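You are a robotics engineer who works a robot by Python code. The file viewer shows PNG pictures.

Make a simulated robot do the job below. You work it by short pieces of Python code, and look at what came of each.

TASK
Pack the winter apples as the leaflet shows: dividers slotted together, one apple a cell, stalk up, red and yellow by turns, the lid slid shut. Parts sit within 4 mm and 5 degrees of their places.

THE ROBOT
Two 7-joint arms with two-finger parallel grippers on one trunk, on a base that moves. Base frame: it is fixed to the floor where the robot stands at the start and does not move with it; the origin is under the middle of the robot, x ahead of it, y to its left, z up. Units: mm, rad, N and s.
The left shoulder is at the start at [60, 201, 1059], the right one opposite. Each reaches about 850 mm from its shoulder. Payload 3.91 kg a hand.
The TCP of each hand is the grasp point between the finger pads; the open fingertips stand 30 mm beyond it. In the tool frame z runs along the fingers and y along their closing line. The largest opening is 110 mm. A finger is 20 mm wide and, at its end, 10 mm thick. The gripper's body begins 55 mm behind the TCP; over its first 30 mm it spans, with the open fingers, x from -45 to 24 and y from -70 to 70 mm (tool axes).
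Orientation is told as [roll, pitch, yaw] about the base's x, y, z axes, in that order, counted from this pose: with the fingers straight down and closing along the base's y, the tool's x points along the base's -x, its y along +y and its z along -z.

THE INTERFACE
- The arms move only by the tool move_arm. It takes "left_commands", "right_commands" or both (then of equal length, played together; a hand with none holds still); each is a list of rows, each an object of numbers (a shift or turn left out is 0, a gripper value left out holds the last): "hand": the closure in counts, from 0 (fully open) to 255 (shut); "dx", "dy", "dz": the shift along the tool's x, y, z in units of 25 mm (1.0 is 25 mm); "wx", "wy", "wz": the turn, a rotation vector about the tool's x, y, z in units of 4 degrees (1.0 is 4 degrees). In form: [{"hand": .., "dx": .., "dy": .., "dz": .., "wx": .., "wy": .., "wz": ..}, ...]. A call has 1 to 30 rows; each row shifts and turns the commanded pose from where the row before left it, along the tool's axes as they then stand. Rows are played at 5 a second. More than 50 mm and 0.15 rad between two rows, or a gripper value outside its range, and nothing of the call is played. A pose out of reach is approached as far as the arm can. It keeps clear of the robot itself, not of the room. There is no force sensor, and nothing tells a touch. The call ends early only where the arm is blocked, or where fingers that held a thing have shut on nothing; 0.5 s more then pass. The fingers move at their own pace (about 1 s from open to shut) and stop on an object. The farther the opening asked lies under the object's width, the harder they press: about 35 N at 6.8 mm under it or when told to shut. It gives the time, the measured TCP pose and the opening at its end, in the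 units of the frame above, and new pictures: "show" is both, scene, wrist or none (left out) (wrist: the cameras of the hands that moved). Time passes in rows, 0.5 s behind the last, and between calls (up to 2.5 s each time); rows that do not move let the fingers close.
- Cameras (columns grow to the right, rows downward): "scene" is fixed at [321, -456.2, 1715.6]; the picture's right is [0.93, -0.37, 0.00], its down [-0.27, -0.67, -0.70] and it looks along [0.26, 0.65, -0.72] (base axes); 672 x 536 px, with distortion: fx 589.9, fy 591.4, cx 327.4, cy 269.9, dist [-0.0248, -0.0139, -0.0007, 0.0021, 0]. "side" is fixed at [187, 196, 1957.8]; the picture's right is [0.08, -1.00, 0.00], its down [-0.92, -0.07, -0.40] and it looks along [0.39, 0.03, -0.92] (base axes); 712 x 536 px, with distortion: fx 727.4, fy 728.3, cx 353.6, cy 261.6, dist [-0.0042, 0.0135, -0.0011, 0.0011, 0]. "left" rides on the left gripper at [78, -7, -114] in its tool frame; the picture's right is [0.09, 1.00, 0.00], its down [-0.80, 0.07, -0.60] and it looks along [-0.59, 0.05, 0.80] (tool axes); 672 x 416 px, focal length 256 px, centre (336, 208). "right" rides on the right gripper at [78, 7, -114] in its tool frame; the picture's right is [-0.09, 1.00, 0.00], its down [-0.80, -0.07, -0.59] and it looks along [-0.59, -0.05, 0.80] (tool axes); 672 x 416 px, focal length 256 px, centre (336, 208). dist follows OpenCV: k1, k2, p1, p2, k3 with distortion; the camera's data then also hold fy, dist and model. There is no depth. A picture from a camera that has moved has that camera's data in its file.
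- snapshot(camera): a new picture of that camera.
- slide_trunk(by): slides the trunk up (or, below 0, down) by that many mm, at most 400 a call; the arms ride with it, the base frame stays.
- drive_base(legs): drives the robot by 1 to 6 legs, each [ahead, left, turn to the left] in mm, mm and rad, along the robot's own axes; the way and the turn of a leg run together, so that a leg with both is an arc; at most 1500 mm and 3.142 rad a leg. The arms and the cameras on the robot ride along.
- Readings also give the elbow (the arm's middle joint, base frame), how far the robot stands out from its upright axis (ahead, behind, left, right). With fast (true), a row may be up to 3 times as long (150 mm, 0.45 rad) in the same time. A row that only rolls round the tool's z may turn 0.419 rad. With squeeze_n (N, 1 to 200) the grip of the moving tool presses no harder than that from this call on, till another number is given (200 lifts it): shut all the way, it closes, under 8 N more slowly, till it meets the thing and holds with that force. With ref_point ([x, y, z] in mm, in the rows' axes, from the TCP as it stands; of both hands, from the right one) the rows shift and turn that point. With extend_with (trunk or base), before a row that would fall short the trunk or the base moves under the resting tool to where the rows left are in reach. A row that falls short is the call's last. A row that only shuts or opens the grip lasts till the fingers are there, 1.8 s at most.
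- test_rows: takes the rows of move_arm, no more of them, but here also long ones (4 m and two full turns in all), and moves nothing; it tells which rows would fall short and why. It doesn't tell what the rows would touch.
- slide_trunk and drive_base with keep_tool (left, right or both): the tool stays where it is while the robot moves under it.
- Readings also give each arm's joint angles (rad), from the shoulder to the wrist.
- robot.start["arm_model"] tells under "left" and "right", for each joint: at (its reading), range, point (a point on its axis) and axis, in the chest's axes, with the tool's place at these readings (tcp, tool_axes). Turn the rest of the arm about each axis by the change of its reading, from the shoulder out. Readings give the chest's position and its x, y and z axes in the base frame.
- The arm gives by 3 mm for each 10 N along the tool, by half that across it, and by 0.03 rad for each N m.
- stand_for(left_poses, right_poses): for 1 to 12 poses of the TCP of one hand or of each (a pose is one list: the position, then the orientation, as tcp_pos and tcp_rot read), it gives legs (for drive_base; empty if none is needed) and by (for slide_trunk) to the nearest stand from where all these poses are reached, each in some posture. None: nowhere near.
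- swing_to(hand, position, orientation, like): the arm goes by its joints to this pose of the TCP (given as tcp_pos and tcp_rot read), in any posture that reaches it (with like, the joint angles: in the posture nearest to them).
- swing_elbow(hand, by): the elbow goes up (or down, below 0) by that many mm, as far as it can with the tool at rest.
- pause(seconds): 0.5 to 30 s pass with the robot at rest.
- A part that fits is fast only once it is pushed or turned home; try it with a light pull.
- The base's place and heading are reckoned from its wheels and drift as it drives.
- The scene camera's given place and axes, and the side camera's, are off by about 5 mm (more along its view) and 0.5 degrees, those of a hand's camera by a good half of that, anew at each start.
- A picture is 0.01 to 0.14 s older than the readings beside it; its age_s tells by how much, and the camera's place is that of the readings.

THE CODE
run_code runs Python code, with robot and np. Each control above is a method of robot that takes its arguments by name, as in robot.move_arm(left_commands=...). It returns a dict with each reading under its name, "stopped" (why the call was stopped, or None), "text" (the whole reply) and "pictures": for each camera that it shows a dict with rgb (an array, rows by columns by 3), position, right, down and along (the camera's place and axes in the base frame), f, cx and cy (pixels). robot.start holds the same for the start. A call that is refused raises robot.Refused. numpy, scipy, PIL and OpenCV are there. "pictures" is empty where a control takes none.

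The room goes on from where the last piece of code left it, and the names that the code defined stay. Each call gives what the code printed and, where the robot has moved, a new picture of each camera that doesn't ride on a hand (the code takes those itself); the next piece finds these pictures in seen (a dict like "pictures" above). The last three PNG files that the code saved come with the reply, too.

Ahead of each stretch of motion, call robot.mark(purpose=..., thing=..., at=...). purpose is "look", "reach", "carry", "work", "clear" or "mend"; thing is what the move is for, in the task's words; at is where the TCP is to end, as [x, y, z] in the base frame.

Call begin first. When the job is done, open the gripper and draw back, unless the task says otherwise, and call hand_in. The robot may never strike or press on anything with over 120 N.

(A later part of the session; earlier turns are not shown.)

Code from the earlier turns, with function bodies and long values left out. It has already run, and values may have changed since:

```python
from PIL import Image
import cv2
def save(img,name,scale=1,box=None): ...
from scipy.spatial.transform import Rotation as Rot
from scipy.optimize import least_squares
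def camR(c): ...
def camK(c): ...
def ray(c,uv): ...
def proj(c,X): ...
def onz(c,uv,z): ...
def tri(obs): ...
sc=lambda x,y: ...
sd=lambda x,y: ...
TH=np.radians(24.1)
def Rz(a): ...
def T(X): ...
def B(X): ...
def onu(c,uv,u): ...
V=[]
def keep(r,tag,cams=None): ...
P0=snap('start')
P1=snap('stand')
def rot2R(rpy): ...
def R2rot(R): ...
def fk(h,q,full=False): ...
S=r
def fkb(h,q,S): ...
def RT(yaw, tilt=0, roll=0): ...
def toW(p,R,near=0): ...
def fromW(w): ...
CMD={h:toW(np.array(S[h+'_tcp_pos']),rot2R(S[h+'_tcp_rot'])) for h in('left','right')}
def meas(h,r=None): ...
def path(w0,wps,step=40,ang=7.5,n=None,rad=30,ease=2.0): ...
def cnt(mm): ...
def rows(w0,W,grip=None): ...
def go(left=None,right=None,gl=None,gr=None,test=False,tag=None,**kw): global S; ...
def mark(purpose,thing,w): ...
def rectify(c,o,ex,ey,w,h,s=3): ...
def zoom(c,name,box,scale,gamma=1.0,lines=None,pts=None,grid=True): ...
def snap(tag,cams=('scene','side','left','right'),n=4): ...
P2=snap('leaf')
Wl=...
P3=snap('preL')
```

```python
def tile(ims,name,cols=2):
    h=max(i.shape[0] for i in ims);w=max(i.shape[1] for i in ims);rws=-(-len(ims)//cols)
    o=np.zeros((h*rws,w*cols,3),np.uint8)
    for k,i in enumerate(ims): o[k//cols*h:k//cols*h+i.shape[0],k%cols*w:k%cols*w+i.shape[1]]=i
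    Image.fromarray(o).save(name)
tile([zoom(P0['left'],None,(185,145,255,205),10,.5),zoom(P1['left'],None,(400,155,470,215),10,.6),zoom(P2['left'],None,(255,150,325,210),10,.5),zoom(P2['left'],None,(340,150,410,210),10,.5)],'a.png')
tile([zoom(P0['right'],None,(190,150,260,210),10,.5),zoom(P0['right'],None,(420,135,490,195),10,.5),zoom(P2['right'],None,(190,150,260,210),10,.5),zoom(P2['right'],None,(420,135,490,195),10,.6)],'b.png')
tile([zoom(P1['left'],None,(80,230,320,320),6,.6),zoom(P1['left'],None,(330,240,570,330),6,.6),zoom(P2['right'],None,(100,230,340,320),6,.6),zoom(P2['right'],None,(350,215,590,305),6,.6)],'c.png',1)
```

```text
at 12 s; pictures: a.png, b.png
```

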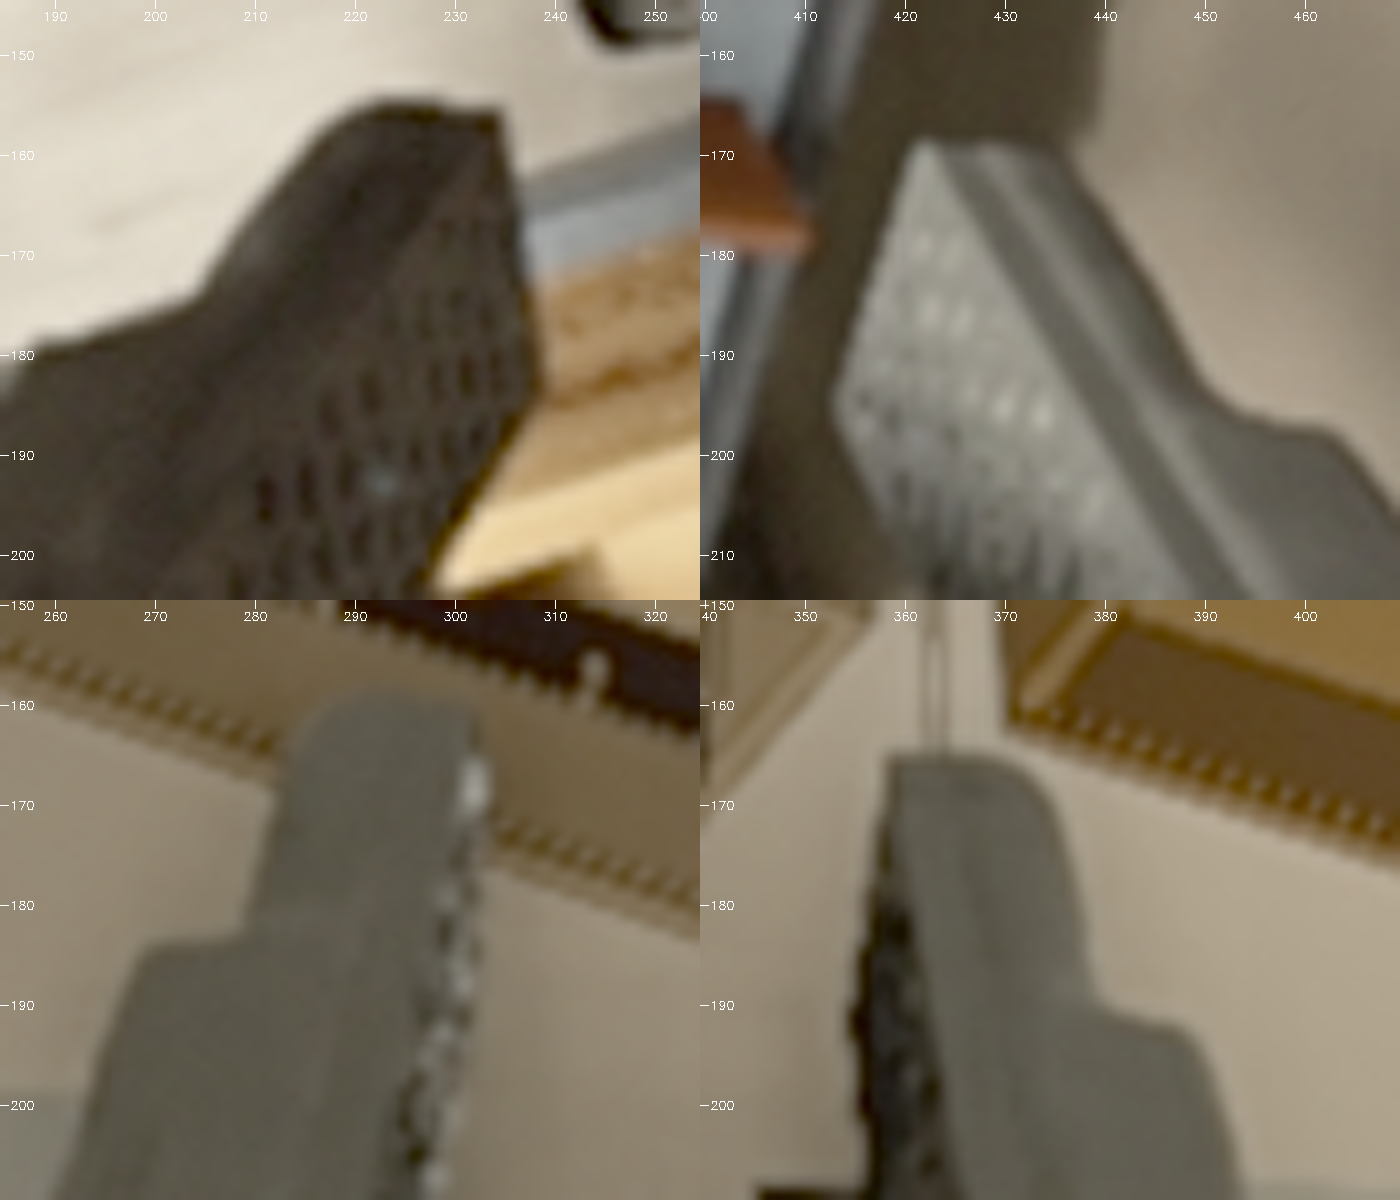

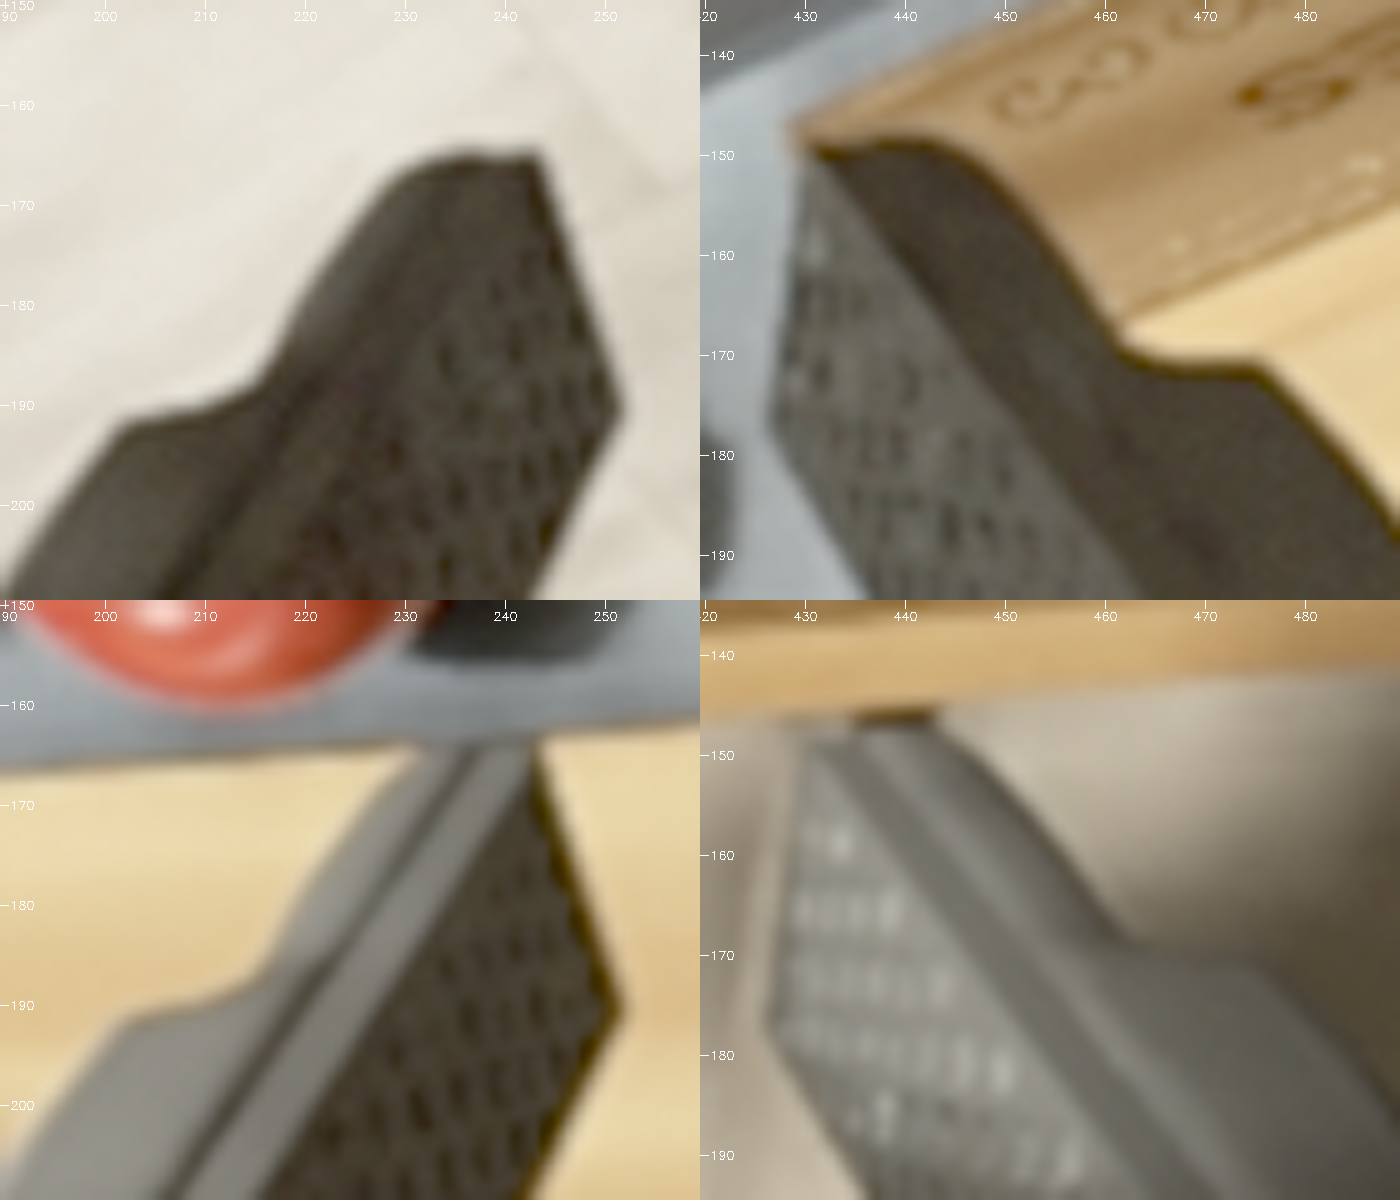

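View /workdir/runs/start0/c.png

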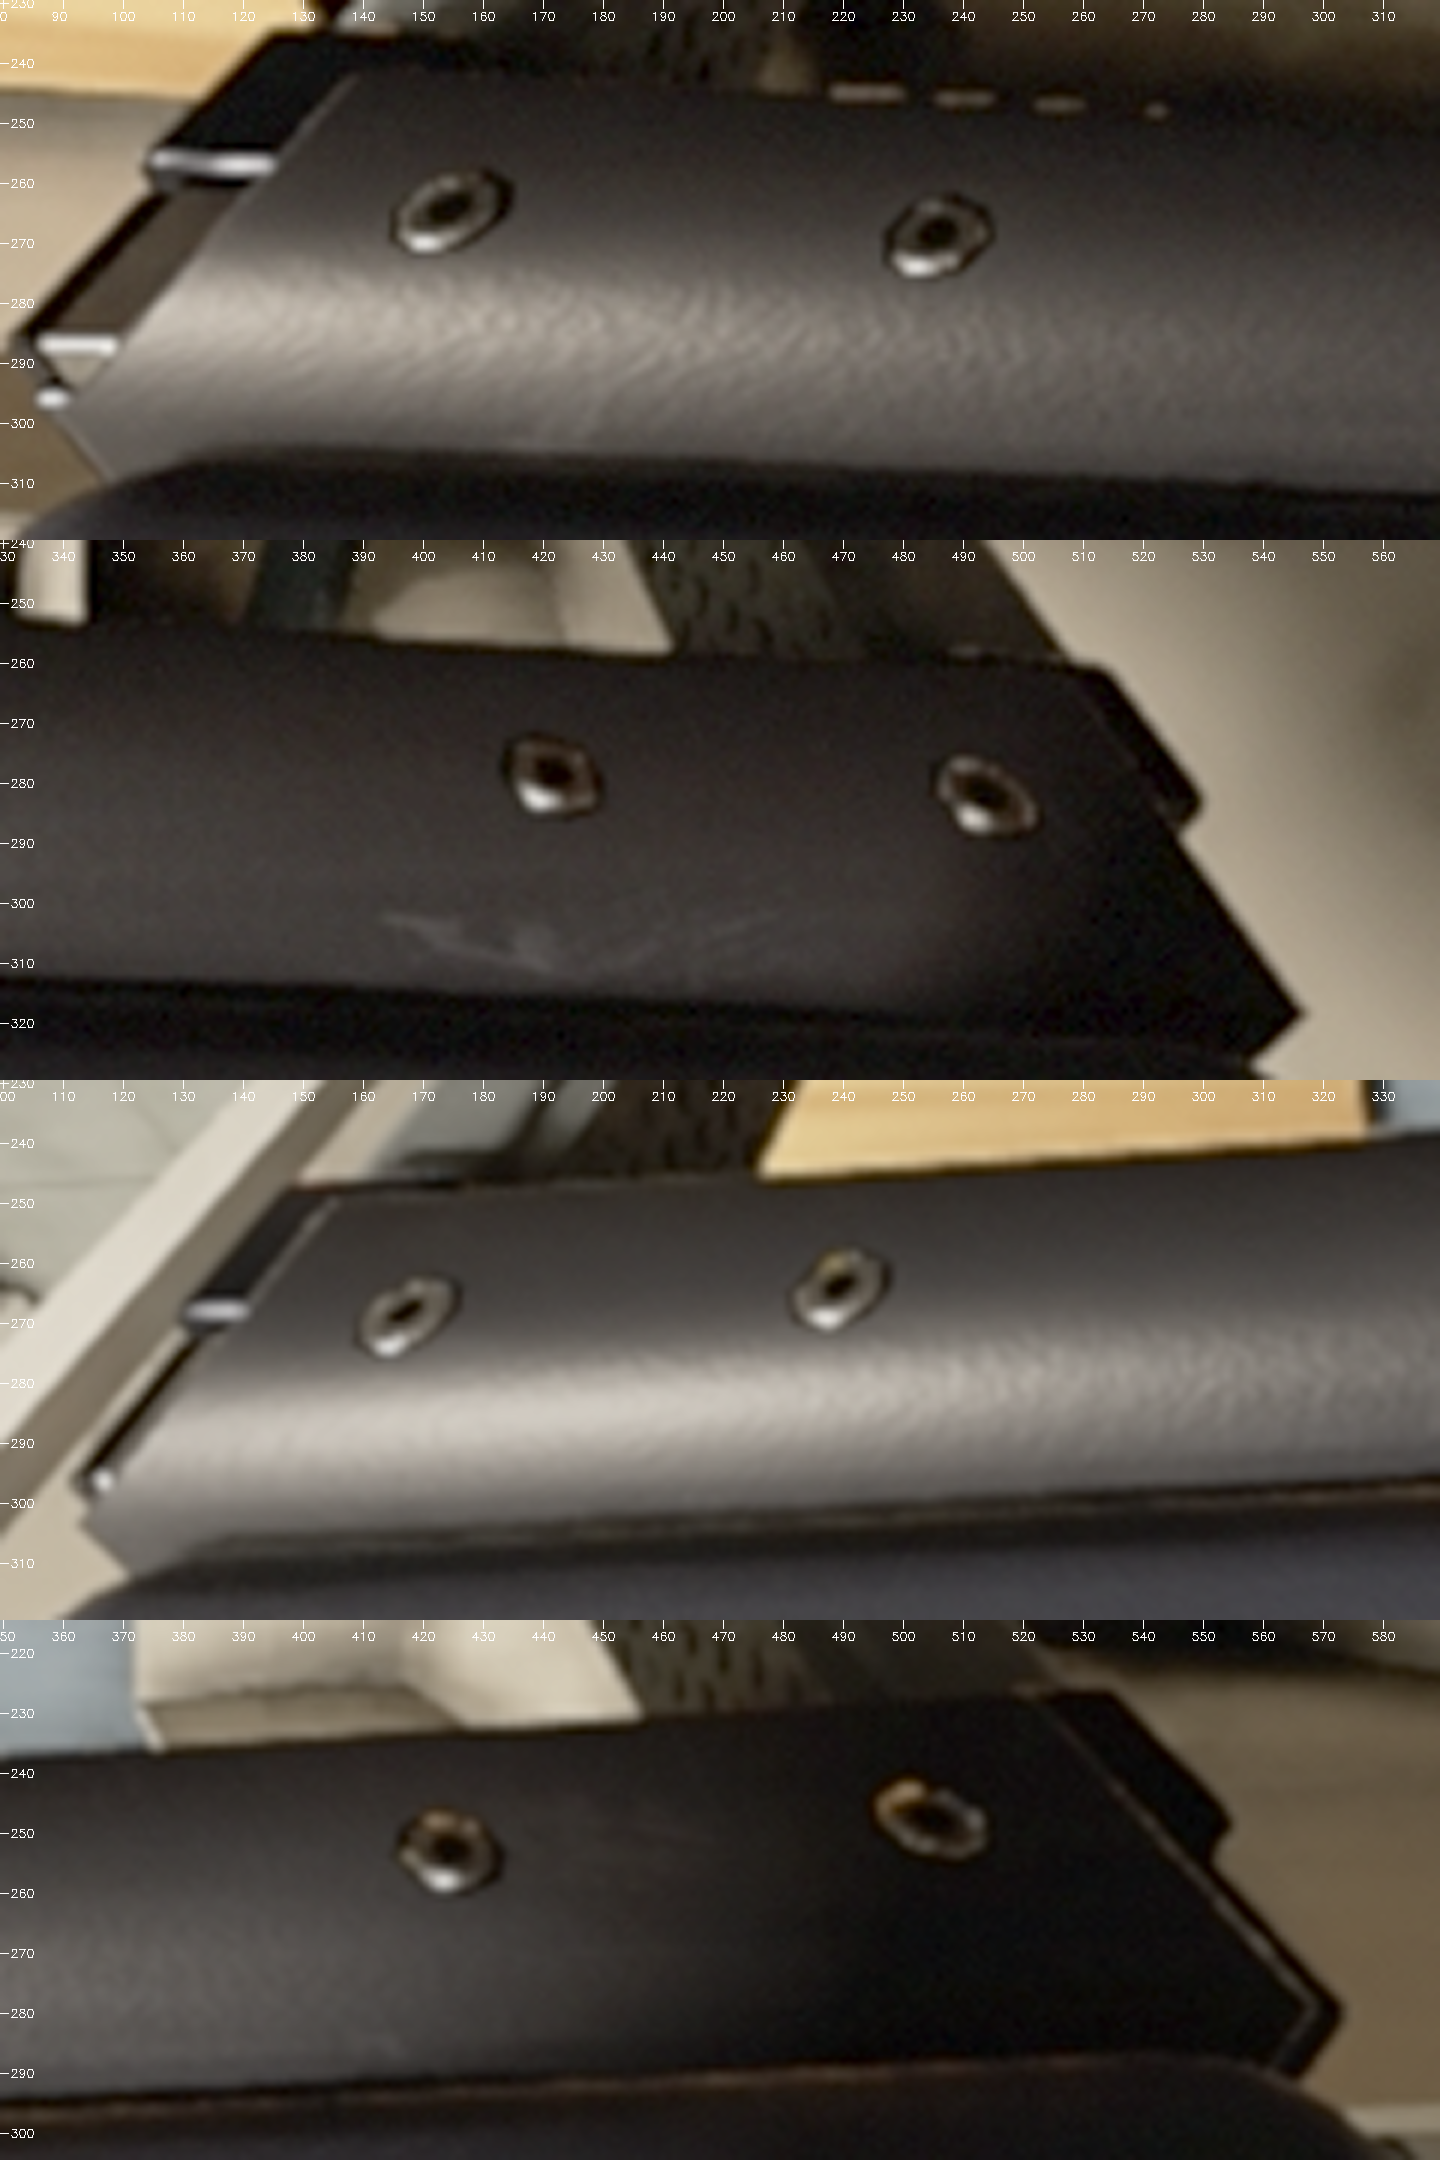

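```python
def px(x,y,s=2,o=(0,0)): return np.array([(x+.5)/s-.5+o[0],(y+.5)/s-.5+o[1]])
MNT={'left':(np.array([78,-7,-114.]),Rot.from_rotvec([-0.515,-0.4724,1.4281]).as_matrix()),
     'right':(np.array([78,7,-114.]),Rot.from_rotvec([-0.4806,-0.5245,1.5972]).as_matrix())}
PAR={};PRI={}
def par(n,v,s):
    v=np.atleast_1d(np.array(v,float));PAR[n]=v.copy();PRI[n]=(v.copy(),np.ones_like(v)*np.array(s,float))
for c in('left','right'): par('m_'+c,np.zeros(6),[2.5]*3+[.35]*3)
for c in('scene','side'): par('m_'+c,np.zeros(6),[6,6,10]+[.6]*3)
par('odo',np.zeros(3),[4,4,.4]);par('armR',np.zeros(3),.7)
par('pad',[9.5,29.5],[.7,.7]);par('scr',[17,20,37,-63],10)
VW={}
def addview(n,c,odo=False,own=True,sig=(.7,.08)):
    VW[n]=dict(c=c,odo=odo,e=None)
    if c['cam'] in('left','right'):
        VW[n]['e']='e_'+n if own is True else 'e_'+own
        if own is True: par('e_'+n,np.zeros(6),[sig[0]]*3+[sig[1]]*3)
    VW[n]['R']=Rz(TH).T@camR(c);VW[n]['p']=T(c['position'])
def rv(a):
    return cv2.Rodrigues(np.radians(np.array(a,float)))[0]
def pose(n,p):
    v=VW[n];R=v['R'];o=v['p'];m=p['m_'+v['c']['cam']]
    o=o+R@m[:3];R=R@rv(m[3:])
    if v['e']: e=p[v['e']];o=o+e[:3];R=rv(e[3:])@R
    if v['c']['cam']=='right': o=o+p['armR']
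    if v['odo']: d=p['odo'];Q=rv([0,0,d[2]]);o=Q@o+[d[0],d[1],0];R=Q@R
    return o,R
def pr(c,o,R,X):
    Xc=(np.atleast_2d(X)-o)@R;x=Xc[:,0]/Xc[:,2];y=Xc[:,1]/Xc[:,2]
    if 'dist' in c:
        d=c['dist'];r2=x*x+y*y;k=1+d[0]*r2+d[1]*r2*r2
        x,y=x*k+2*d[2]*x*y+d[3]*(r2+2*x*x),y*k+d[2]*(r2+2*y*y)+2*d[3]*x*y
    return np.c_[x*c['f']+c['cx'],y*c.get('fy',c['f'])+c['cy']]
def cal(n):
    if not isinstance(n,str):
        c=n;VW['_']=dict(c=c,odo=False,e=None,R=Rz(TH).T@camR(c),p=T(c['position']));n='_'
    o,R=pose(n,PAR);c=dict(VW[n]['c']);R=Rz(TH)@R;VW.pop('_',None)
    c.update(position=B(o),right=R[:,0],down=R[:,1],along=R[:,2]);return c
addview('l0',P0['left'],True);addview('r0',P0['right'],True);addview('l1',P1['left']);addview('r2',P2['right']);addview('l2',P2['left']);addview('l3',P3['left'])
for i,Q in enumerate((P0,P1,P2,P3)): addview('sc%d'%i,Q['scene']);addview('sd%d'%i,Q['side'])
par('zt',865,20);par('crate',[607,-27,0],[20,20,3]);par('cd',[86,130,97,9,9,86,8],10) # half width, half length, height, side wall, end wall, low end, floor
par('dL',[660,251,0],[20,20,3]);par('d2',[596,262,0],[20,20,3]);par('d1',[535,262,0],[20,20,3]);par('dd',[119,75,50,2.5,41,3.5],10)
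par('lid',[818,-285,0,20],[20,20,3,20]);par('ld',[83,126,5],[10,10,1])
def pl(q,x,y,z):
    a=np.radians(q[2]);c,s=np.cos(a),np.sin(a);return np.array([q[0]+c*x-s*y,q[1]+s*x+c*y,z])
def model(p):
    M={};z=p['zt'][0];W,L,H,t,te,h,fl=p['cd'];q=p['crate']
    for a,su in(('N',-1),('F',1)):
        for b,sv in(('R',-1),('L',1)):
            M['cT'+a+b]=pl(q,su*W,sv*L,z+H);M['cB'+a+b]=pl(q,su*W,sv*L,z)
            M['cI'+a+b]=pl(q,su*(W-t),sv*(L-te),z+H);M['cG'+a+b]=pl(q,su*(W-t),sv*(L-te),z+fl)
            M['lid'+a+b]=pl(p['lid'],su*p['ld'][0],sv*p['ld'][1],z+p['lid'][3])
        M['cE'+a]=pl(q,su*(W-t),-L,z+h);M['cEi'+a]=pl(q,su*(W-t),-L+te,z+h)
    d=p['dd']
    for n,l in(('dL',d[0]),('d1',d[1]),('d2',d[1])):
        for b,sv in(('R',-1),('L',1)):
            for a,su in(('N',-1),('F',1),('',0)):
                M[n+'T'+a+b]=pl(p[n],su*d[3],sv*l,z+d[2]);M[n+'B'+a+b]=pl(p[n],su*d[3],sv*l,z)
    M['slL']=pl(p['dL'],0,d[4],z+d[2]);M['slR']=pl(p['dL'],0,-d[4],z+d[2])
    for k in p:
        if k[:2]=='f_': M[k[2:]]=p[k]
        if k[:2]=='t_': M[k[2:]]=np.r_[p[k],z]
    for f in EXTRA: f(p,M)
    return M
EXTRA=[]
l0c=lambda x,y:('l0',px(x,y,6,(320,50)));s3=lambda x,y:('sc0',px(x,y,3,(130,60)));s8=lambda x,y:('sc0',px(x,y,8,(285,230)))
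d2_=lambda x,y:('sd0',px(x,y));d6=lambda x,y:('sd0',px(x,y,6,(70,270)));ra=lambda x,y:('r2',px(x,y,7,(270,0)));rb=lambda x,y:('r2',px(x,y,7,(472,0)));r0c=lambda x,y:('r0',px(x,y,5,(400,0)))
w2=lambda n,x,y:(n,px(x,y))
OB={'cTFR':[s8(920,457),d2_(835,429),ra(270,1090),w2('l1',122,362)],
'cTFL':[d2_(504,537),rb(445,963),l0c(331,1188),w2('l1',484,388)],
'cTNR':[s8(347,950),d2_(930,641)],'cTNL':[l0c(143,657),w2('l1',449,116)],
'cBNR':[s8(347,1190),d2_(912,677),r0c(143,742)],'cBFR':[s8(885,708)],'cBNL':[l0c(132,533),r0c(1188,245)],
'cIFL':[l0c(288,1168),rb(404,912),d6(1140,14)],'cINL':[l0c(135,708)],'cGFL':[rb(165,785),r0c(1103,822)],'cEiF':[ra(330,995),s8(848,490),w2('l1',137,343)],
'lidNR':[s3(1204,962),d2_(1090,337),w2('r2',312,340),w2('l2',1271,362)],'lidFR':[s3(1347,791),d2_(1009,181),w2('l1',22,479)],
'lidFL':[d2_(738,261),w2('l2',1053,71)],'lidNL':[d2_(810,427),ra(333,1112)],
'dLTL':[s3(211,369),d6(110,492),l0c(1223,781),w2('l1',820,357)],'d2TL':[s3(166,430),d6(295,696),l0c(1106,606),w2('l1',803,276)],'d1TL':[d6(357,956),l0c(1117,362),w2('l1',827,186)],
'd1TR':[l0c(442,580),w2('l1',585,160),w2('l3',446,353)],'d2TR':[l0c(492,788),w2('l1',585,259),rb(1015,224)],
'slL':[d6(432,390),w2('l3',707,146)],'slR':[d6(757,283),w2('l3',689,320),rb(970,667)],
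'gus':[d6(505,235),rb(945,848),w2('l3',797,186),w2('l1',687,372)],'lbNL':[d6(217,378),w2('l1',776,368)],
'matNL':[d6(287,1165),l0c(1187,128),w2('l1',874,134)],'matNR':[s3(1002,1305),w2('r0',556,425)],
'leafTL':[s3(280,68),d2_(68,476),w2('l0',1216,672)],'leafTR':[s3(767,327),d2_(705,286),w2('l1',52,629),w2('l2',1073,588)],'leafBR':[s3(877,541),w2('l2',897,77)]}
for k in('gus','lbNL','leafTL','leafTR','leafBR','matNL','matNR'):
    X=T(tri([(VW[n]['c'],uv) for n,uv in OB[k]])[0])
    if k[:3]=='mat': par('t_'+k,X[:2],50)
    else: par('f_'+k,X,50)
TOOL={'left':[((1,-55),px(503,103,10,(185,145))),((-1,-55),px(548,398,10,(185,145))),((1,55),px(215,138,10,(400,155))),((-1,55),px(130,408,10,(400,155))),((1,-15.9),px(478,110,10,(255,150))),((1,15.9),px(187,153,10,(340,150)))],
'right':[((1,-55),px(541,146,10,(190,150))),((-1,-55),px(627,412,10,(190,150))),((1,55),px(100,142,10,(420,135))),((-1,55),px(66,425,10,(420,135)))]}
SCR={'left':np.array([px(449,207,6,(80,230)),px(938,231,6,(80,230)),px(552,233,6,(330,240)),px(986,254,6,(330,240))]),
'right':np.array([px(406,231,6,(100,230)),px(840,205,6,(100,230)),px(448,228,6,(350,215)),px(931,197,6,(350,215))])}
ED=[]
def toolcam(h,p=None):
    p=p or PAR;o,R=MNT[h];m=p['m_'+h];return o+R@m[:3],R@rv(m[3:])
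def resid(p,rep=False):
    M=model(p);PS={n:pose(n,p) for n in VW};out=[]
    for k,obs in OB.items():
        for ob in obs:
            n,uv=ob[:2];e=pr(VW[n]['c'],*PS[n],M[k])[0]-uv;out.append(e/(ob[2] if len(ob)>2 else .6))
            if rep and np.abs(e).max()>rep: print(k,n,e)
    for h in TOOL:
        o,R=toolcam(h,p);c=P0[h];a,b=p['pad'];s=p['scr']
        e=pr(c,o,R,[[q[0]*a,q[1],b] for q,uv in TOOL[h]])-[uv for q,uv in TOOL[h]]
        e2=pr(c,o,R,[[s[0],y,s[3]] for y in(-s[2],-s[1],s[1],s[2])])-SCR[h]
        out+=[e.ravel()/.35,e2.ravel()/.3]
        if rep: print(h,'tool',np.abs(e).max().round(2),np.abs(e2).max().round(2))
    for n,a,b,ts,uv,nn,w in ED:
        e=((pr(VW[n]['c'],*PS[n],M[a]+ts[:,None]*(M[b]-M[a]))-uv)*nn).sum(1);out.append(e*w)
        if rep and (abs(e.mean())>.4 or e.std()>.4): print('edge',n,a,b,len(e),e.mean().round(2),e.std().round(2))
    return np.concatenate(out)
def solve(keys=None,rep=1.2):
    keys=keys or list(PAR);ix=np.cumsum([0]+[len(PAR[k]) for k in keys])
    mu=np.concatenate([PRI[k][0] for k in keys]);sg=np.concatenate([PRI[k][1] for k in keys])
    def un(x): p=dict(PAR);p.update({k:x[ix[i]:ix[i+1]] for i,k in enumerate(keys)});return p
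    def f(x):
        e=resid(un(x));e=np.sign(e)*np.sqrt(8*(np.sqrt(1+e*e/4)-1)+1e-18)
        return np.r_[e,(x-mu)/sg]
    s=least_squares(f,np.concatenate([PAR[k] for k in keys]),max_nfev=12,ftol=1e-5,diff_step=None,x_scale=sg)
    PAR.update(un(s.x.copy()));C=np.sqrt(np.diag(np.linalg.inv(s.jac.T@s.jac)))
    global SD;SD={k:C[ix[i]:ix[i+1]] for i,k in enumerate(keys)}
    print('cost',s.cost,len(s.fun));resid(PAR,rep)
def show(keys=None):
    for k in keys or PAR: print(k,PAR[k],'+-',SD.get(k))
solve();show()
```

```text
cost 90.94294997553138 320
cTFR r2 [ 1.23 -1.2 ]
cTFR l1 [-1.89 -0.52]
cINL l0 [-2.64  0.25]
cGFL r2 [ 0.14 -1.23]
gus sd0 [ 1.46 -0.16]
matNL l1 [-0.17 -1.44]
left tool 1.24 0.36
right tool 0.49 0.27
m_left [ 3.39 -2.77  5.14  0.08  0.35  0.24] +- [0.17 0.49 0.56 0.11 0.07 0.05]
m_right [-1.18  1.29  4.9   0.05  0.24 -0.02] +- [0.28 0.51 0.57 0.13 0.1  0.05]
m_scene [ 1.    1.48  3.77  0.24  0.27 -0.2 ] +- [2.99 3.64 2.82 0.19 0.15 0.11]
m_side [-8.14 -2.49  5.97 -0.15  0.33 -0.42] +- [3.04 3.   2.   0.15 0.15 0.09]
odo [ 2.63 -3.11  0.35] +- [1.09 1.58 0.12]
armR [-0.56  0.3  -0.22] +- [0.59 0.63 0.6 ]
pad [ 9.53 28.79] +- [0.09 0.65]
scr [ 25.04  23.88  43.61 -65.38] +- [1.45 0.66 1.21 1.39]
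e_l0 [ 0.42 -0.23 -0.15 -0.03 -0.02 -0.01] +- [0.64 0.64 0.61 0.07 0.07 0.07]
e_r0 [-0.34  0.14 -0.18 -0.03  0.03  0.06] +- [0.64 0.65 0.64 0.07 0.07 0.07]
e_l1 [-0.25 -0.05  0.96 -0.02 -0.01 -0.  ] +- [0.57 0.57 0.55 0.06 0.07 0.07]
e_r2 [-0.21  0.16 -0.04 -0.01  0.01 -0.01] +- [0.59 0.61 0.59 0.07 0.07 0.07]
e_l2 [ 0.14 -0.14 -0.33  0.05 -0.02 -0.02] +- [0.63 0.61 0.59 0.07 0.08 0.07]
e_l3 [ 0.14  0.04 -0.22  0.01 -0.    0.02] +- [0.56 0.6  0.65 0.08 0.08 0.08]
zt [873.15] +- [1.47]
crate [607.43 -25.82   0.64] +- [0.62 0.68 0.1 ]
cd [ 91.02 132.74  83.83  10.16   9.86  73.43   7.19] +- [0.33 0.37 0.97 0.48 0.44 1.21 1.19]
dL [664.57 249.27   0.6 ] +- [0.63 0.62 0.29]
d2 [599.45 258.8    0.82] +- [0.67 0.68 0.29]
d1 [534.67 258.13   0.48] +- [0.66 0.65 0.26]
dd [121.75  79.95  45.99   2.5   41.21   3.5 ] +- [ 0.78  0.35  1.1  10.    0.35 10.  ]
lid [ 823.49 -282.8     0.53   16.24] +- [0.91 1.27 0.14 1.24]
ld [ 84.02 127.63   5.  ] +- [0.4  0.48 1.  ]
f_gus [716.72 269.22 872.9 ] +- [0.85 0.74 1.78]
f_lbNL [703.9  351.03 871.13] +- [ 4.87  2.75 10.15]
f_leafTL [ 744.61  350.66 1135.54] +- [1.34 1.08 1.34]
f_leafTR [ 746.15  -66.71 1136.38] +- [0.72 0.75 0.95]
f_leafBR [896.21 -66.76 878.91] +- [1.09 1.08 2.3 ]
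t_matNL [503.44 375.44] +- [0.91 0.99]
t_matNR [ 510.06 -440.59] +- [1.48 1.67]
at 12 s; pictures: none, as the robot has not moved
```

```python
from scipy.ndimage import map_coordinates
for c in('left','right'): PRI['m_'+c][1][2]=5
o,R=toolcam('left');print(pr(P0['left'],o,R,[[q[0]*PAR['pad'][0],q[1],PAR['pad'][1]] for q,uv in TOOL['left']])-[uv for q,uv in TOOL['left']])
def findedge(c,A,Bp,t0=.05,t1=.95,rng=1.8,n=None,minc=5,pol=0):
    q=proj(c,B([A+t0*(Bp-A),A+t1*(Bp-A)]));L=np.linalg.norm(q[1]-q[0]);n=n or int(np.clip(L/5,3,30))
    ts=np.linspace(t0,t1,n);uv=proj(c,B(A+ts[:,None]*(Bp-A)));d=(q[1]-q[0])/L;nn=np.array([-d[1],d[0]])
    im=np.asarray(c['rgb'],float);H,W=im.shape[:2];s=np.arange(-rng-.5,rng+.501,.1);res=[]
    for t,p in zip(ts,uv):
        if not(4<p[0]<W-5 and 4<p[1]<H-5): continue
        g=p+s[:,None,None]*nn+np.linspace(-2.5,2.5,6)[None,:,None]*d
        x0,y0=np.maximum(p.astype(int)-14,0);sub=im[y0:y0+29,x0:x0+29]
        pf=np.stack([map_coordinates(sub[...,k],[g[...,1]-y0,g[...,0]-x0],order=3,mode='nearest').mean(1) for k in range(3)],1)
        df=pf[10:]-pf[:-10];gr=np.linalg.norm(df,axis=1)
        if pol: gr=gr*(np.sign(df.sum(1))==pol)
        i=gr.argmax()
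        if 0<i<len(gr)-1 and gr[i]>minc: res.append((t,*(p+s[i+5]*nn),gr[i],s[i+5]))
    return np.array(res),nn
EL={}
def edges(views=None,rng=1.6):
    global ED
    M=model(PAR);views=views or list(EL);ED=[e for e in ED if e[0] not in views]
    for n in views:
        c=cal(n)
        for e in EL[n]:
            e=e.split();a,b=e[:2];t=[float(x) for x in e[2:]]
            r_,nn=findedge(c,M[a],M[b],*t,rng=rng)
            if len(r_)<3: print('no edge',n,e);continue
            k=np.polyfit(r_[:,0],r_[:,4],1);er=np.abs(np.polyval(k,r_[:,0])-r_[:,4]);r_=r_[er<=max(.4,2*np.median(er))]
            ED.append((n,a,b,r_[:,0],r_[:,1:3],nn,np.sqrt(min(1,3/len(r_)))/.2))
def over(n,name,box,scale,gamma=.7,extra=()):
    M=model(PAR);return zoom(cal(n),name,box,scale,gamma,lines=[(M[e.split()[0]],M[e.split()[1]]) for e in list(EL.get(n,[]))+list(extra)])
EL['l0']=['cTNL cTFL','cTFL cTFR .02 .12','cTNL cTNR .05 .75','cBNL cBNR .05 .65','d1TFR d1TFL','d1BNR d1BNL .25 .42','d1BNR d1BNL .56 .75','d2BNR d2BNL .25 .42','d2BNR d2BNL .56 .75','d2TFR d2TFL .45 .95','dLTFR dLTFL .7 .97','dLBNR dLBNL .82 .97','cIFL cIFR .05 .3']
EL['r0']=['cBNL cBNR','cTFL cTFR .25 .75','cGFL cGFR .05 .75','cIFL cIFR .15 .75']
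EL['l1']=['cBNL cBNR .25 .85','cINR cINL .02 .25','cEiN cEiF .3 .95','cTFR cTFL .35 .6','d1TFR d1TFL','d2TFR d2TFL','dLTFR dLTFL .72 .97','dLBNR dLBNL .82 .97','dLBNR dLBNL .4 .62','d2BNR d2BNL .55 .75','lidFR lidFL .05 .7','cEN cEF .4 .9']
EL['r2']=['cEN cEF .3 .97','cEiN cEiF .3 .97','cTFR cTFL','cTNL cTFL .3 .88','cIFR cIFL .3 .95','cGFR cGFL .25 .95','d2TFR d2TFL .03 .3','dLTFR dLTFL .1 .29','dLTFR dLTFL .38 .6','lidNR lidNL .03 .42','lidNR lidNL .6 .93','lidNL lidFL .06 .8']
EL['l2']=['lidNR lidNL .03 .9','lidFR lidFL .1 .93','lidNL lidFL .2 .93']
EL['l3']=['d1TFR d1TFL .03 .9','d1TNR d1TNL .1 .9','d2TFR d2TFL .15 .9','d2TNR d2TNL .28 .7','dLTFR dLTFL .38 .62','dLTFR dLTFL .72 .82','dLTFR dLTFL .1 .29']
EL['sd0']=['cTFR cTFL','cEN cEF','cEiN cEiF','lidNR lidNL','lidFR lidFL','lidNL lidFL .08 .92','lidNR lidFR .05 .3','lidNR lidFR .75 .95','dLTFR dLTFL .72 .97','dLTFR dLTFL .38 .62','d2TFR d2TFL .3 .95','d1TFR d1TFL .4 .95','cBNR cBNL .05 .6']
EL['sd2']=['cTFL cTNL','cINR cINL .02 .12','cIFL cINL','cGFR cGFL .15 .8']
EL['sc2']=['cTFR cTFL .02 .55','cBNR cBFR','cTFR cBFR .1 .9','cBNR cBNL .02 .2','lidNR lidNL','lidFR lidFL','lidNL lidFL .08 .92','cTNR cTNL .02 .16','cGFR cGFL .25 .65']
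edges();solve();show()
tile([over('l1',None,(0,10,450,260),3),over('r2',None,(140,0,672,250),2.5)],'a.png',1)
over('l3','b.png',(170,0,420,260),5)
```

```text
[[ 0.12  0.22]
 [ 0.1  -0.89]
 [ 0.48  1.12]
 [ 0.53  0.43]
 [ 0.75 -0.22]
 [-1.24 -0.36]]
cost 239.9873469079705 1375
cTFR l1 [-3.26 -0.28]
cBNR r0 [-0.15 -1.36]
cBNL l0 [ 0.66 -1.21]
cINL l0 [-2.7   0.95]
gus sd0 [ 1.49 -0.25]
gus r2 [0.11 1.55]
matNL l1 [ 0.05 -1.8 ]
left tool 1.07 0.4
right tool 0.55 0.22
edge l0 cTFL cTFR 3 0.48 0.09
edge l0 cIFL cIFR 4 -0.76 0.66
edge r0 cBNL cBNR 21 -0.04 0.46
edge r2 cIFR cIFL 27 0.39 0.49
edge sd0 cBNR cBNL 16 -0.41 0.52
m_left [ 3.29 -2.84  5.71  0.14  0.36  0.28] +- [0.15 0.44 0.58 0.07 0.06 0.05]
m_right [-0.83  1.51  5.45  0.25  0.13 -0.05] +- [0.23 0.45 0.59 0.09 0.08 0.05]
m_scene [ 6.33  3.69  6.36  0.32  0.02 -0.12] +- [2.03 2.1  2.19 0.1  0.1  0.07]
m_side [-7.34 -6.26  5.18 -0.37  0.3  -0.39] +- [1.94 1.58 1.75 0.08 0.1  0.06]
odo [ 3.51 -4.34  0.52] +- [0.9  1.19 0.08]
armR [-0.3   0.9   0.16] +- [0.54 0.59 0.53]
pad [ 9.5  29.24] +- [0.09 0.67]
scr [ 23.21  24.6   44.92 -63.53] +- [1.2  0.55 1.01 1.24]
e_l0 [ 0.29 -0.07  0.31  0.02 -0.   -0.08] +- [0.6  0.63 0.51 0.07 0.06 0.07]
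e_r0 [-0.19 -0.06 -0.24 -0.1  -0.01  0.13] +- [0.61 0.64 0.57 0.07 0.07 0.07]
e_l1 [-0.23  0.23  1.23  0.01 -0.07 -0.06] +- [0.53 0.53 0.46 0.06 0.06 0.05]
e_r2 [-0.11  0.96  0.41 -0.02  0.1  -0.03] +- [0.56 0.58 0.51 0.06 0.07 0.06]
e_l2 [ 0.14 -1.04 -0.91  0.09 -0.03 -0.01] +- [0.6  0.55 0.54 0.07 0.07 0.06]
e_l3 [-0.09 -0.01 -0.75  0.01  0.    0.11] +- [0.5  0.57 0.47 0.07 0.07 0.06]
zt [872.1] +- [1.12]
crate [607.23 -25.56   0.56] +- [0.48 0.57 0.07]
cd [ 90.66 133.07  85.87  10.44  10.33  74.73   7.67] +- [0.2  0.28 0.33 0.12 0.11 0.57 0.36]
dL [664.3  249.57   0.56] +- [0.48 0.58 0.08]
d2 [599.36 259.34   0.64] +- [0.46 0.62 0.1 ]
d1 [534.67 258.61   0.61] +- [0.49 0.6  0.1 ]
dd [121.73  79.82  47.28   2.12  41.07   3.5 ] +- [ 0.74  0.3   0.3   0.05  0.33 10.  ]
lid [ 823.3  -283.08    0.56   16.09] +- [0.77 1.02 0.08 0.57]
ld [ 84.66 127.59   5.  ] +- [0.19 0.31 1.  ]
f_gus [716.29 269.46 872.95] +- [0.76 0.7  1.48]
f_lbNL [702.23 350.53 874.47] +- [4.47 2.55 9.4 ]
f_leafTL [ 745.28  350.98 1135.27] +- [1.17 0.98 1.18]
f_leafTR [ 746.34  -67.2  1135.41] +- [0.64 0.7  0.9 ]
f_leafBR [896.22 -67.08 878.17] +- [0.98 1.   1.95]
t_matNL [503.55 376.46] +- [0.8  0.87]
t_matNR [ 511.39 -440.35] +- [1.16 1.45]
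at 12 s; pictures: a.png, b.png
```

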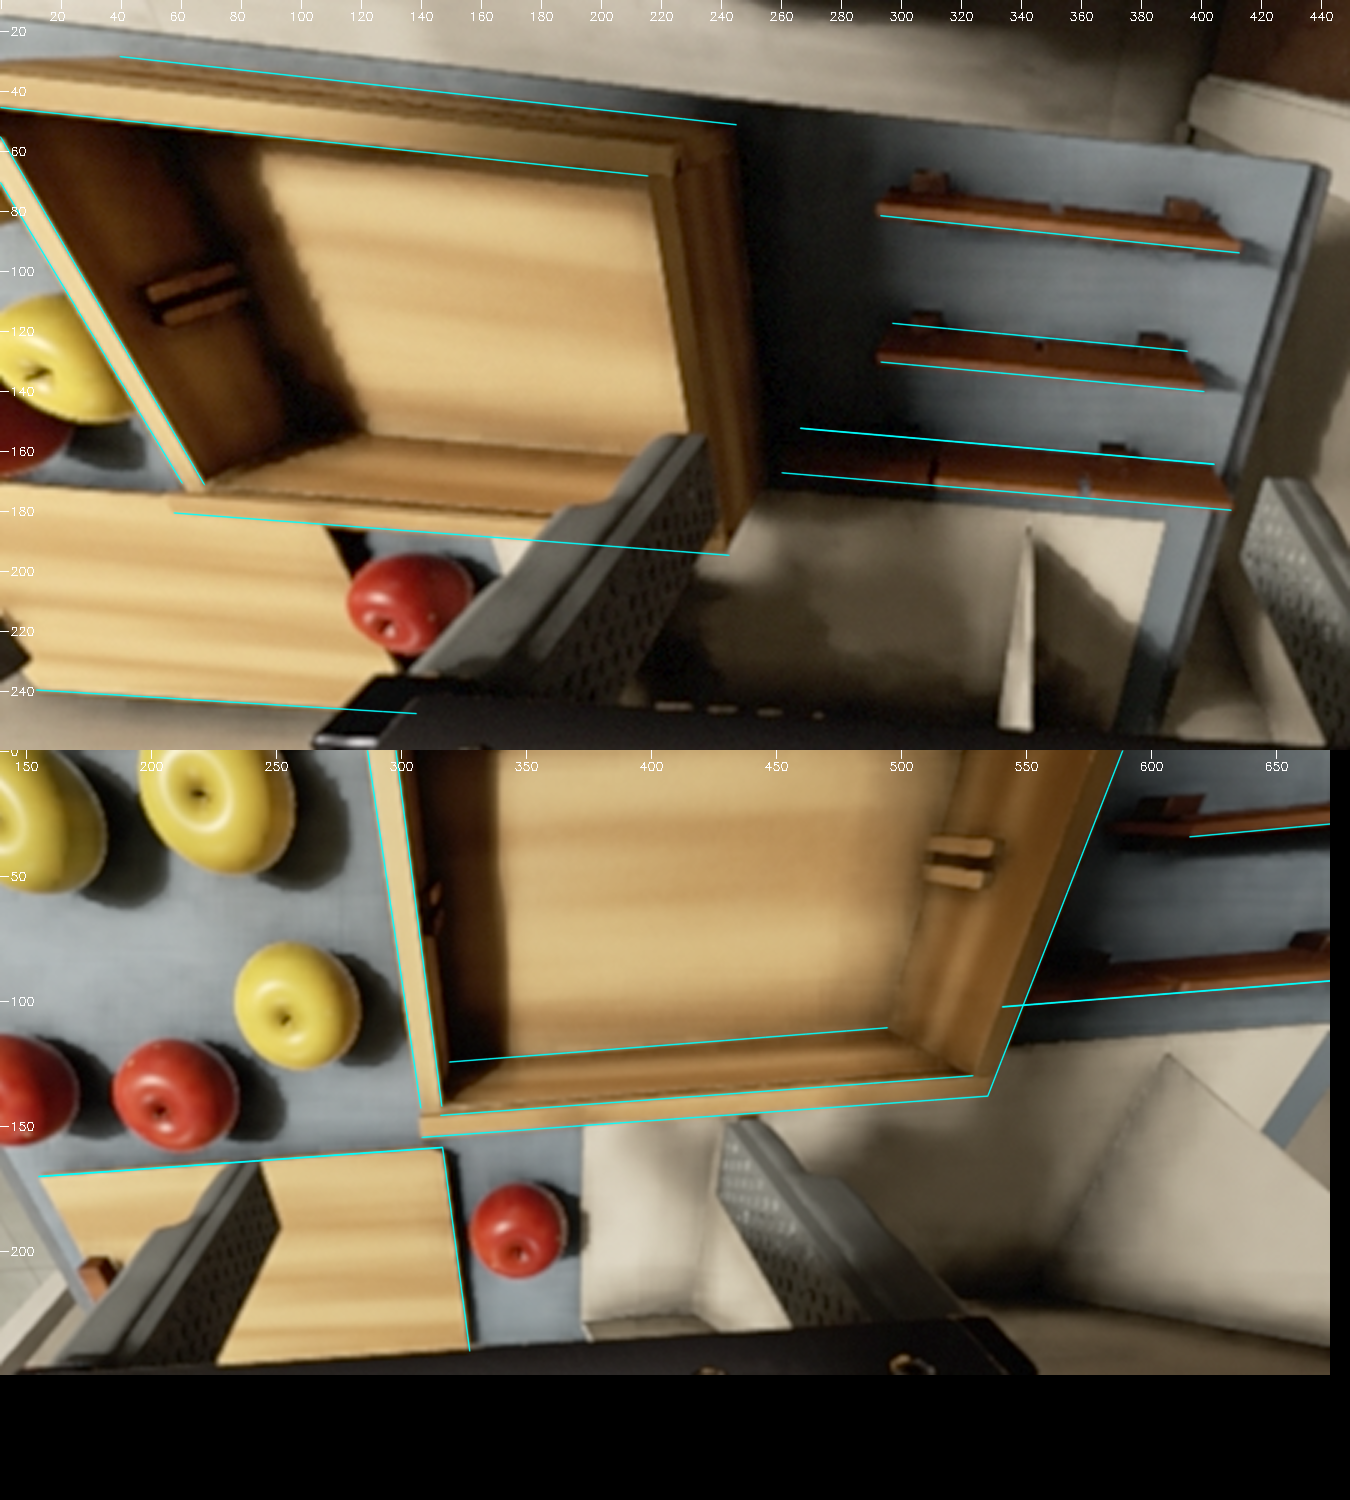

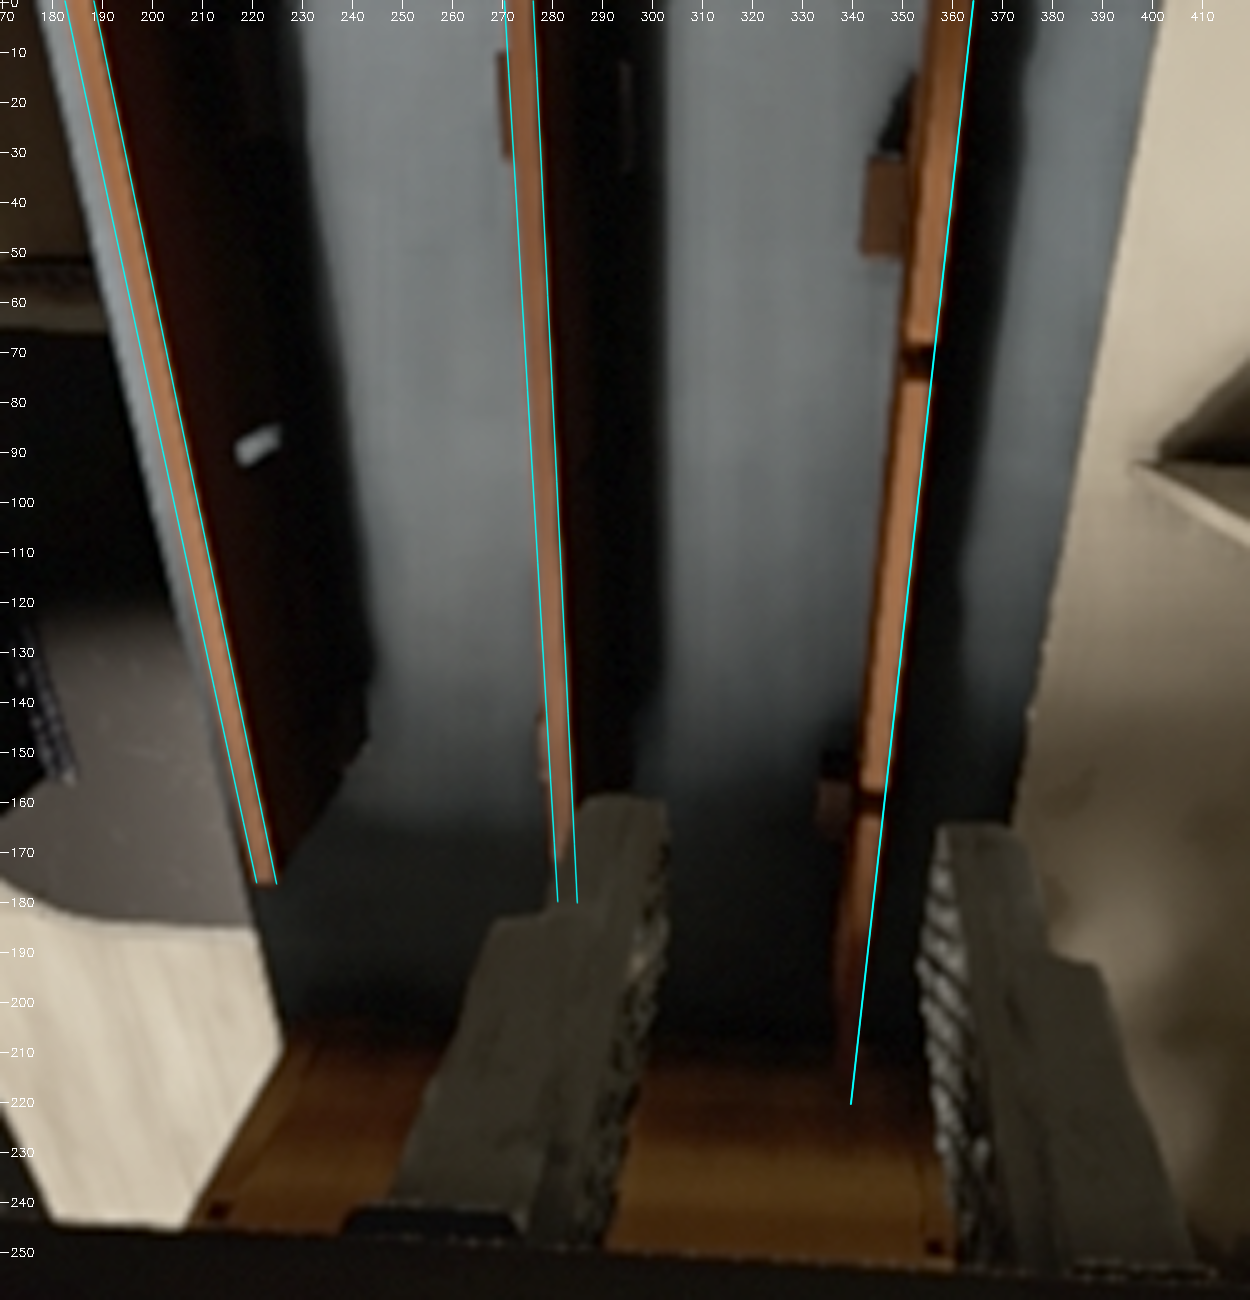

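```python
OB['cTFR']=OB['cTFR'][:3];OB.pop('cINL')
def camtcp(c):
    h=c['cam'];o,R=MNT[h];Rt=camR(c)@R.T
    return toW(c['position']-Rt@o,Rt,CMD[h][3] if 'cmd' not in c else c['cmd'][h][3])
def offs(Q,h):
    c=Q[h];s=c['S'];w=c['cmd'][h];p,R,_=fkb(h,s[h+'_joint angles'],s)
    print(c['tag'],h,'read',toW(np.array(s[h+'_tcp_pos']),rot2R(s[h+'_tcp_rot']),w[3])-w,'cam',camtcp(c)-w,'fk',toW(p,R,w[3])-w)
for Q in(P2,P3):
    for h in('left','right'): offs(Q,h)
OFF={'left':np.array([-.7,-1,1.5,0,0,0]),'right':np.zeros(6)}
gL=np.array([664.3,249.6,921,-89.43,0,0])
Wl=path(CMD['left'],[gL-OFF['left']+[0,0,55,0,0,0],gL-OFF['left']],step=25)
mark('reach','the long divider',gL)
go(left=Wl,tag='atL')
P4=snap('atL');offs(P4,'left')
addview('l4',P4['left']);EL['l4']=['d1TFR d1TFL .05 .7','d2TFR d2TFL .1 .8','d2TNR d2TNL .1 .8','dLTFR dLTFL .52 .64','dLTNR dLTNL .52 .64','dLTFR dLTFL .7 .78','dLTNR dLTNL .7 .78']
over('l4','a.png',(0,0,672,300),2.2)
```

```text
leaf left read [-2.58 -1.34  3.    0.11  0.13  0.01] cam [-4.43 -0.76  3.02  0.09  0.15 -0.14] fk [-4.61 -2.39  4.61  0.07  0.23 -0.02]
leaf right read [-0.69  1.4   0.4   0.    0.    0.  ] cam [-1.6  -0.53 -0.72 -0.01  0.1   0.01] fk [-3.23  0.12  1.31  0.09  0.05  0.21]
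preL left read [-0.4  -1.01  2.2  -0.22 -0.23 -0.06] cam [-0.15  0.75  1.5  -0.13 -0.14 -0.09] fk [-1.26 -1.79  3.43  0.02 -0.05 -0.11]
preL right read [-0.71  1.85  0.4   0.    0.    0.  ] cam [-1.58 -0.02 -0.72 -0.    0.11 -0.01] fk [-2.81  0.31  1.26  0.12  0.08  0.13]
left 8 rows cmd [665.   250.6  919.5  -89.43   0.     0.  ] meas [663.84 250.47 923.   -89.65   0.17   0.23] open 31.7 q [0.227, 0.513, 0.082, 1.738, -0.508, 0.895, -1.419] elbow [ 421.42  283.32 1322.6 ]
stopped: None | chest [212.2, 31.8, 1059.8] | t 14.1
atL left read [-1.16 -0.13  3.5  -0.22  0.17  0.23] cam [-1.58  0.97  3.25 -0.3   0.13  0.27] fk [-1.84 -0.48  5.09 -0.18  0.27  0.25]
at 14 s; pictures: scene, side, a.png
```

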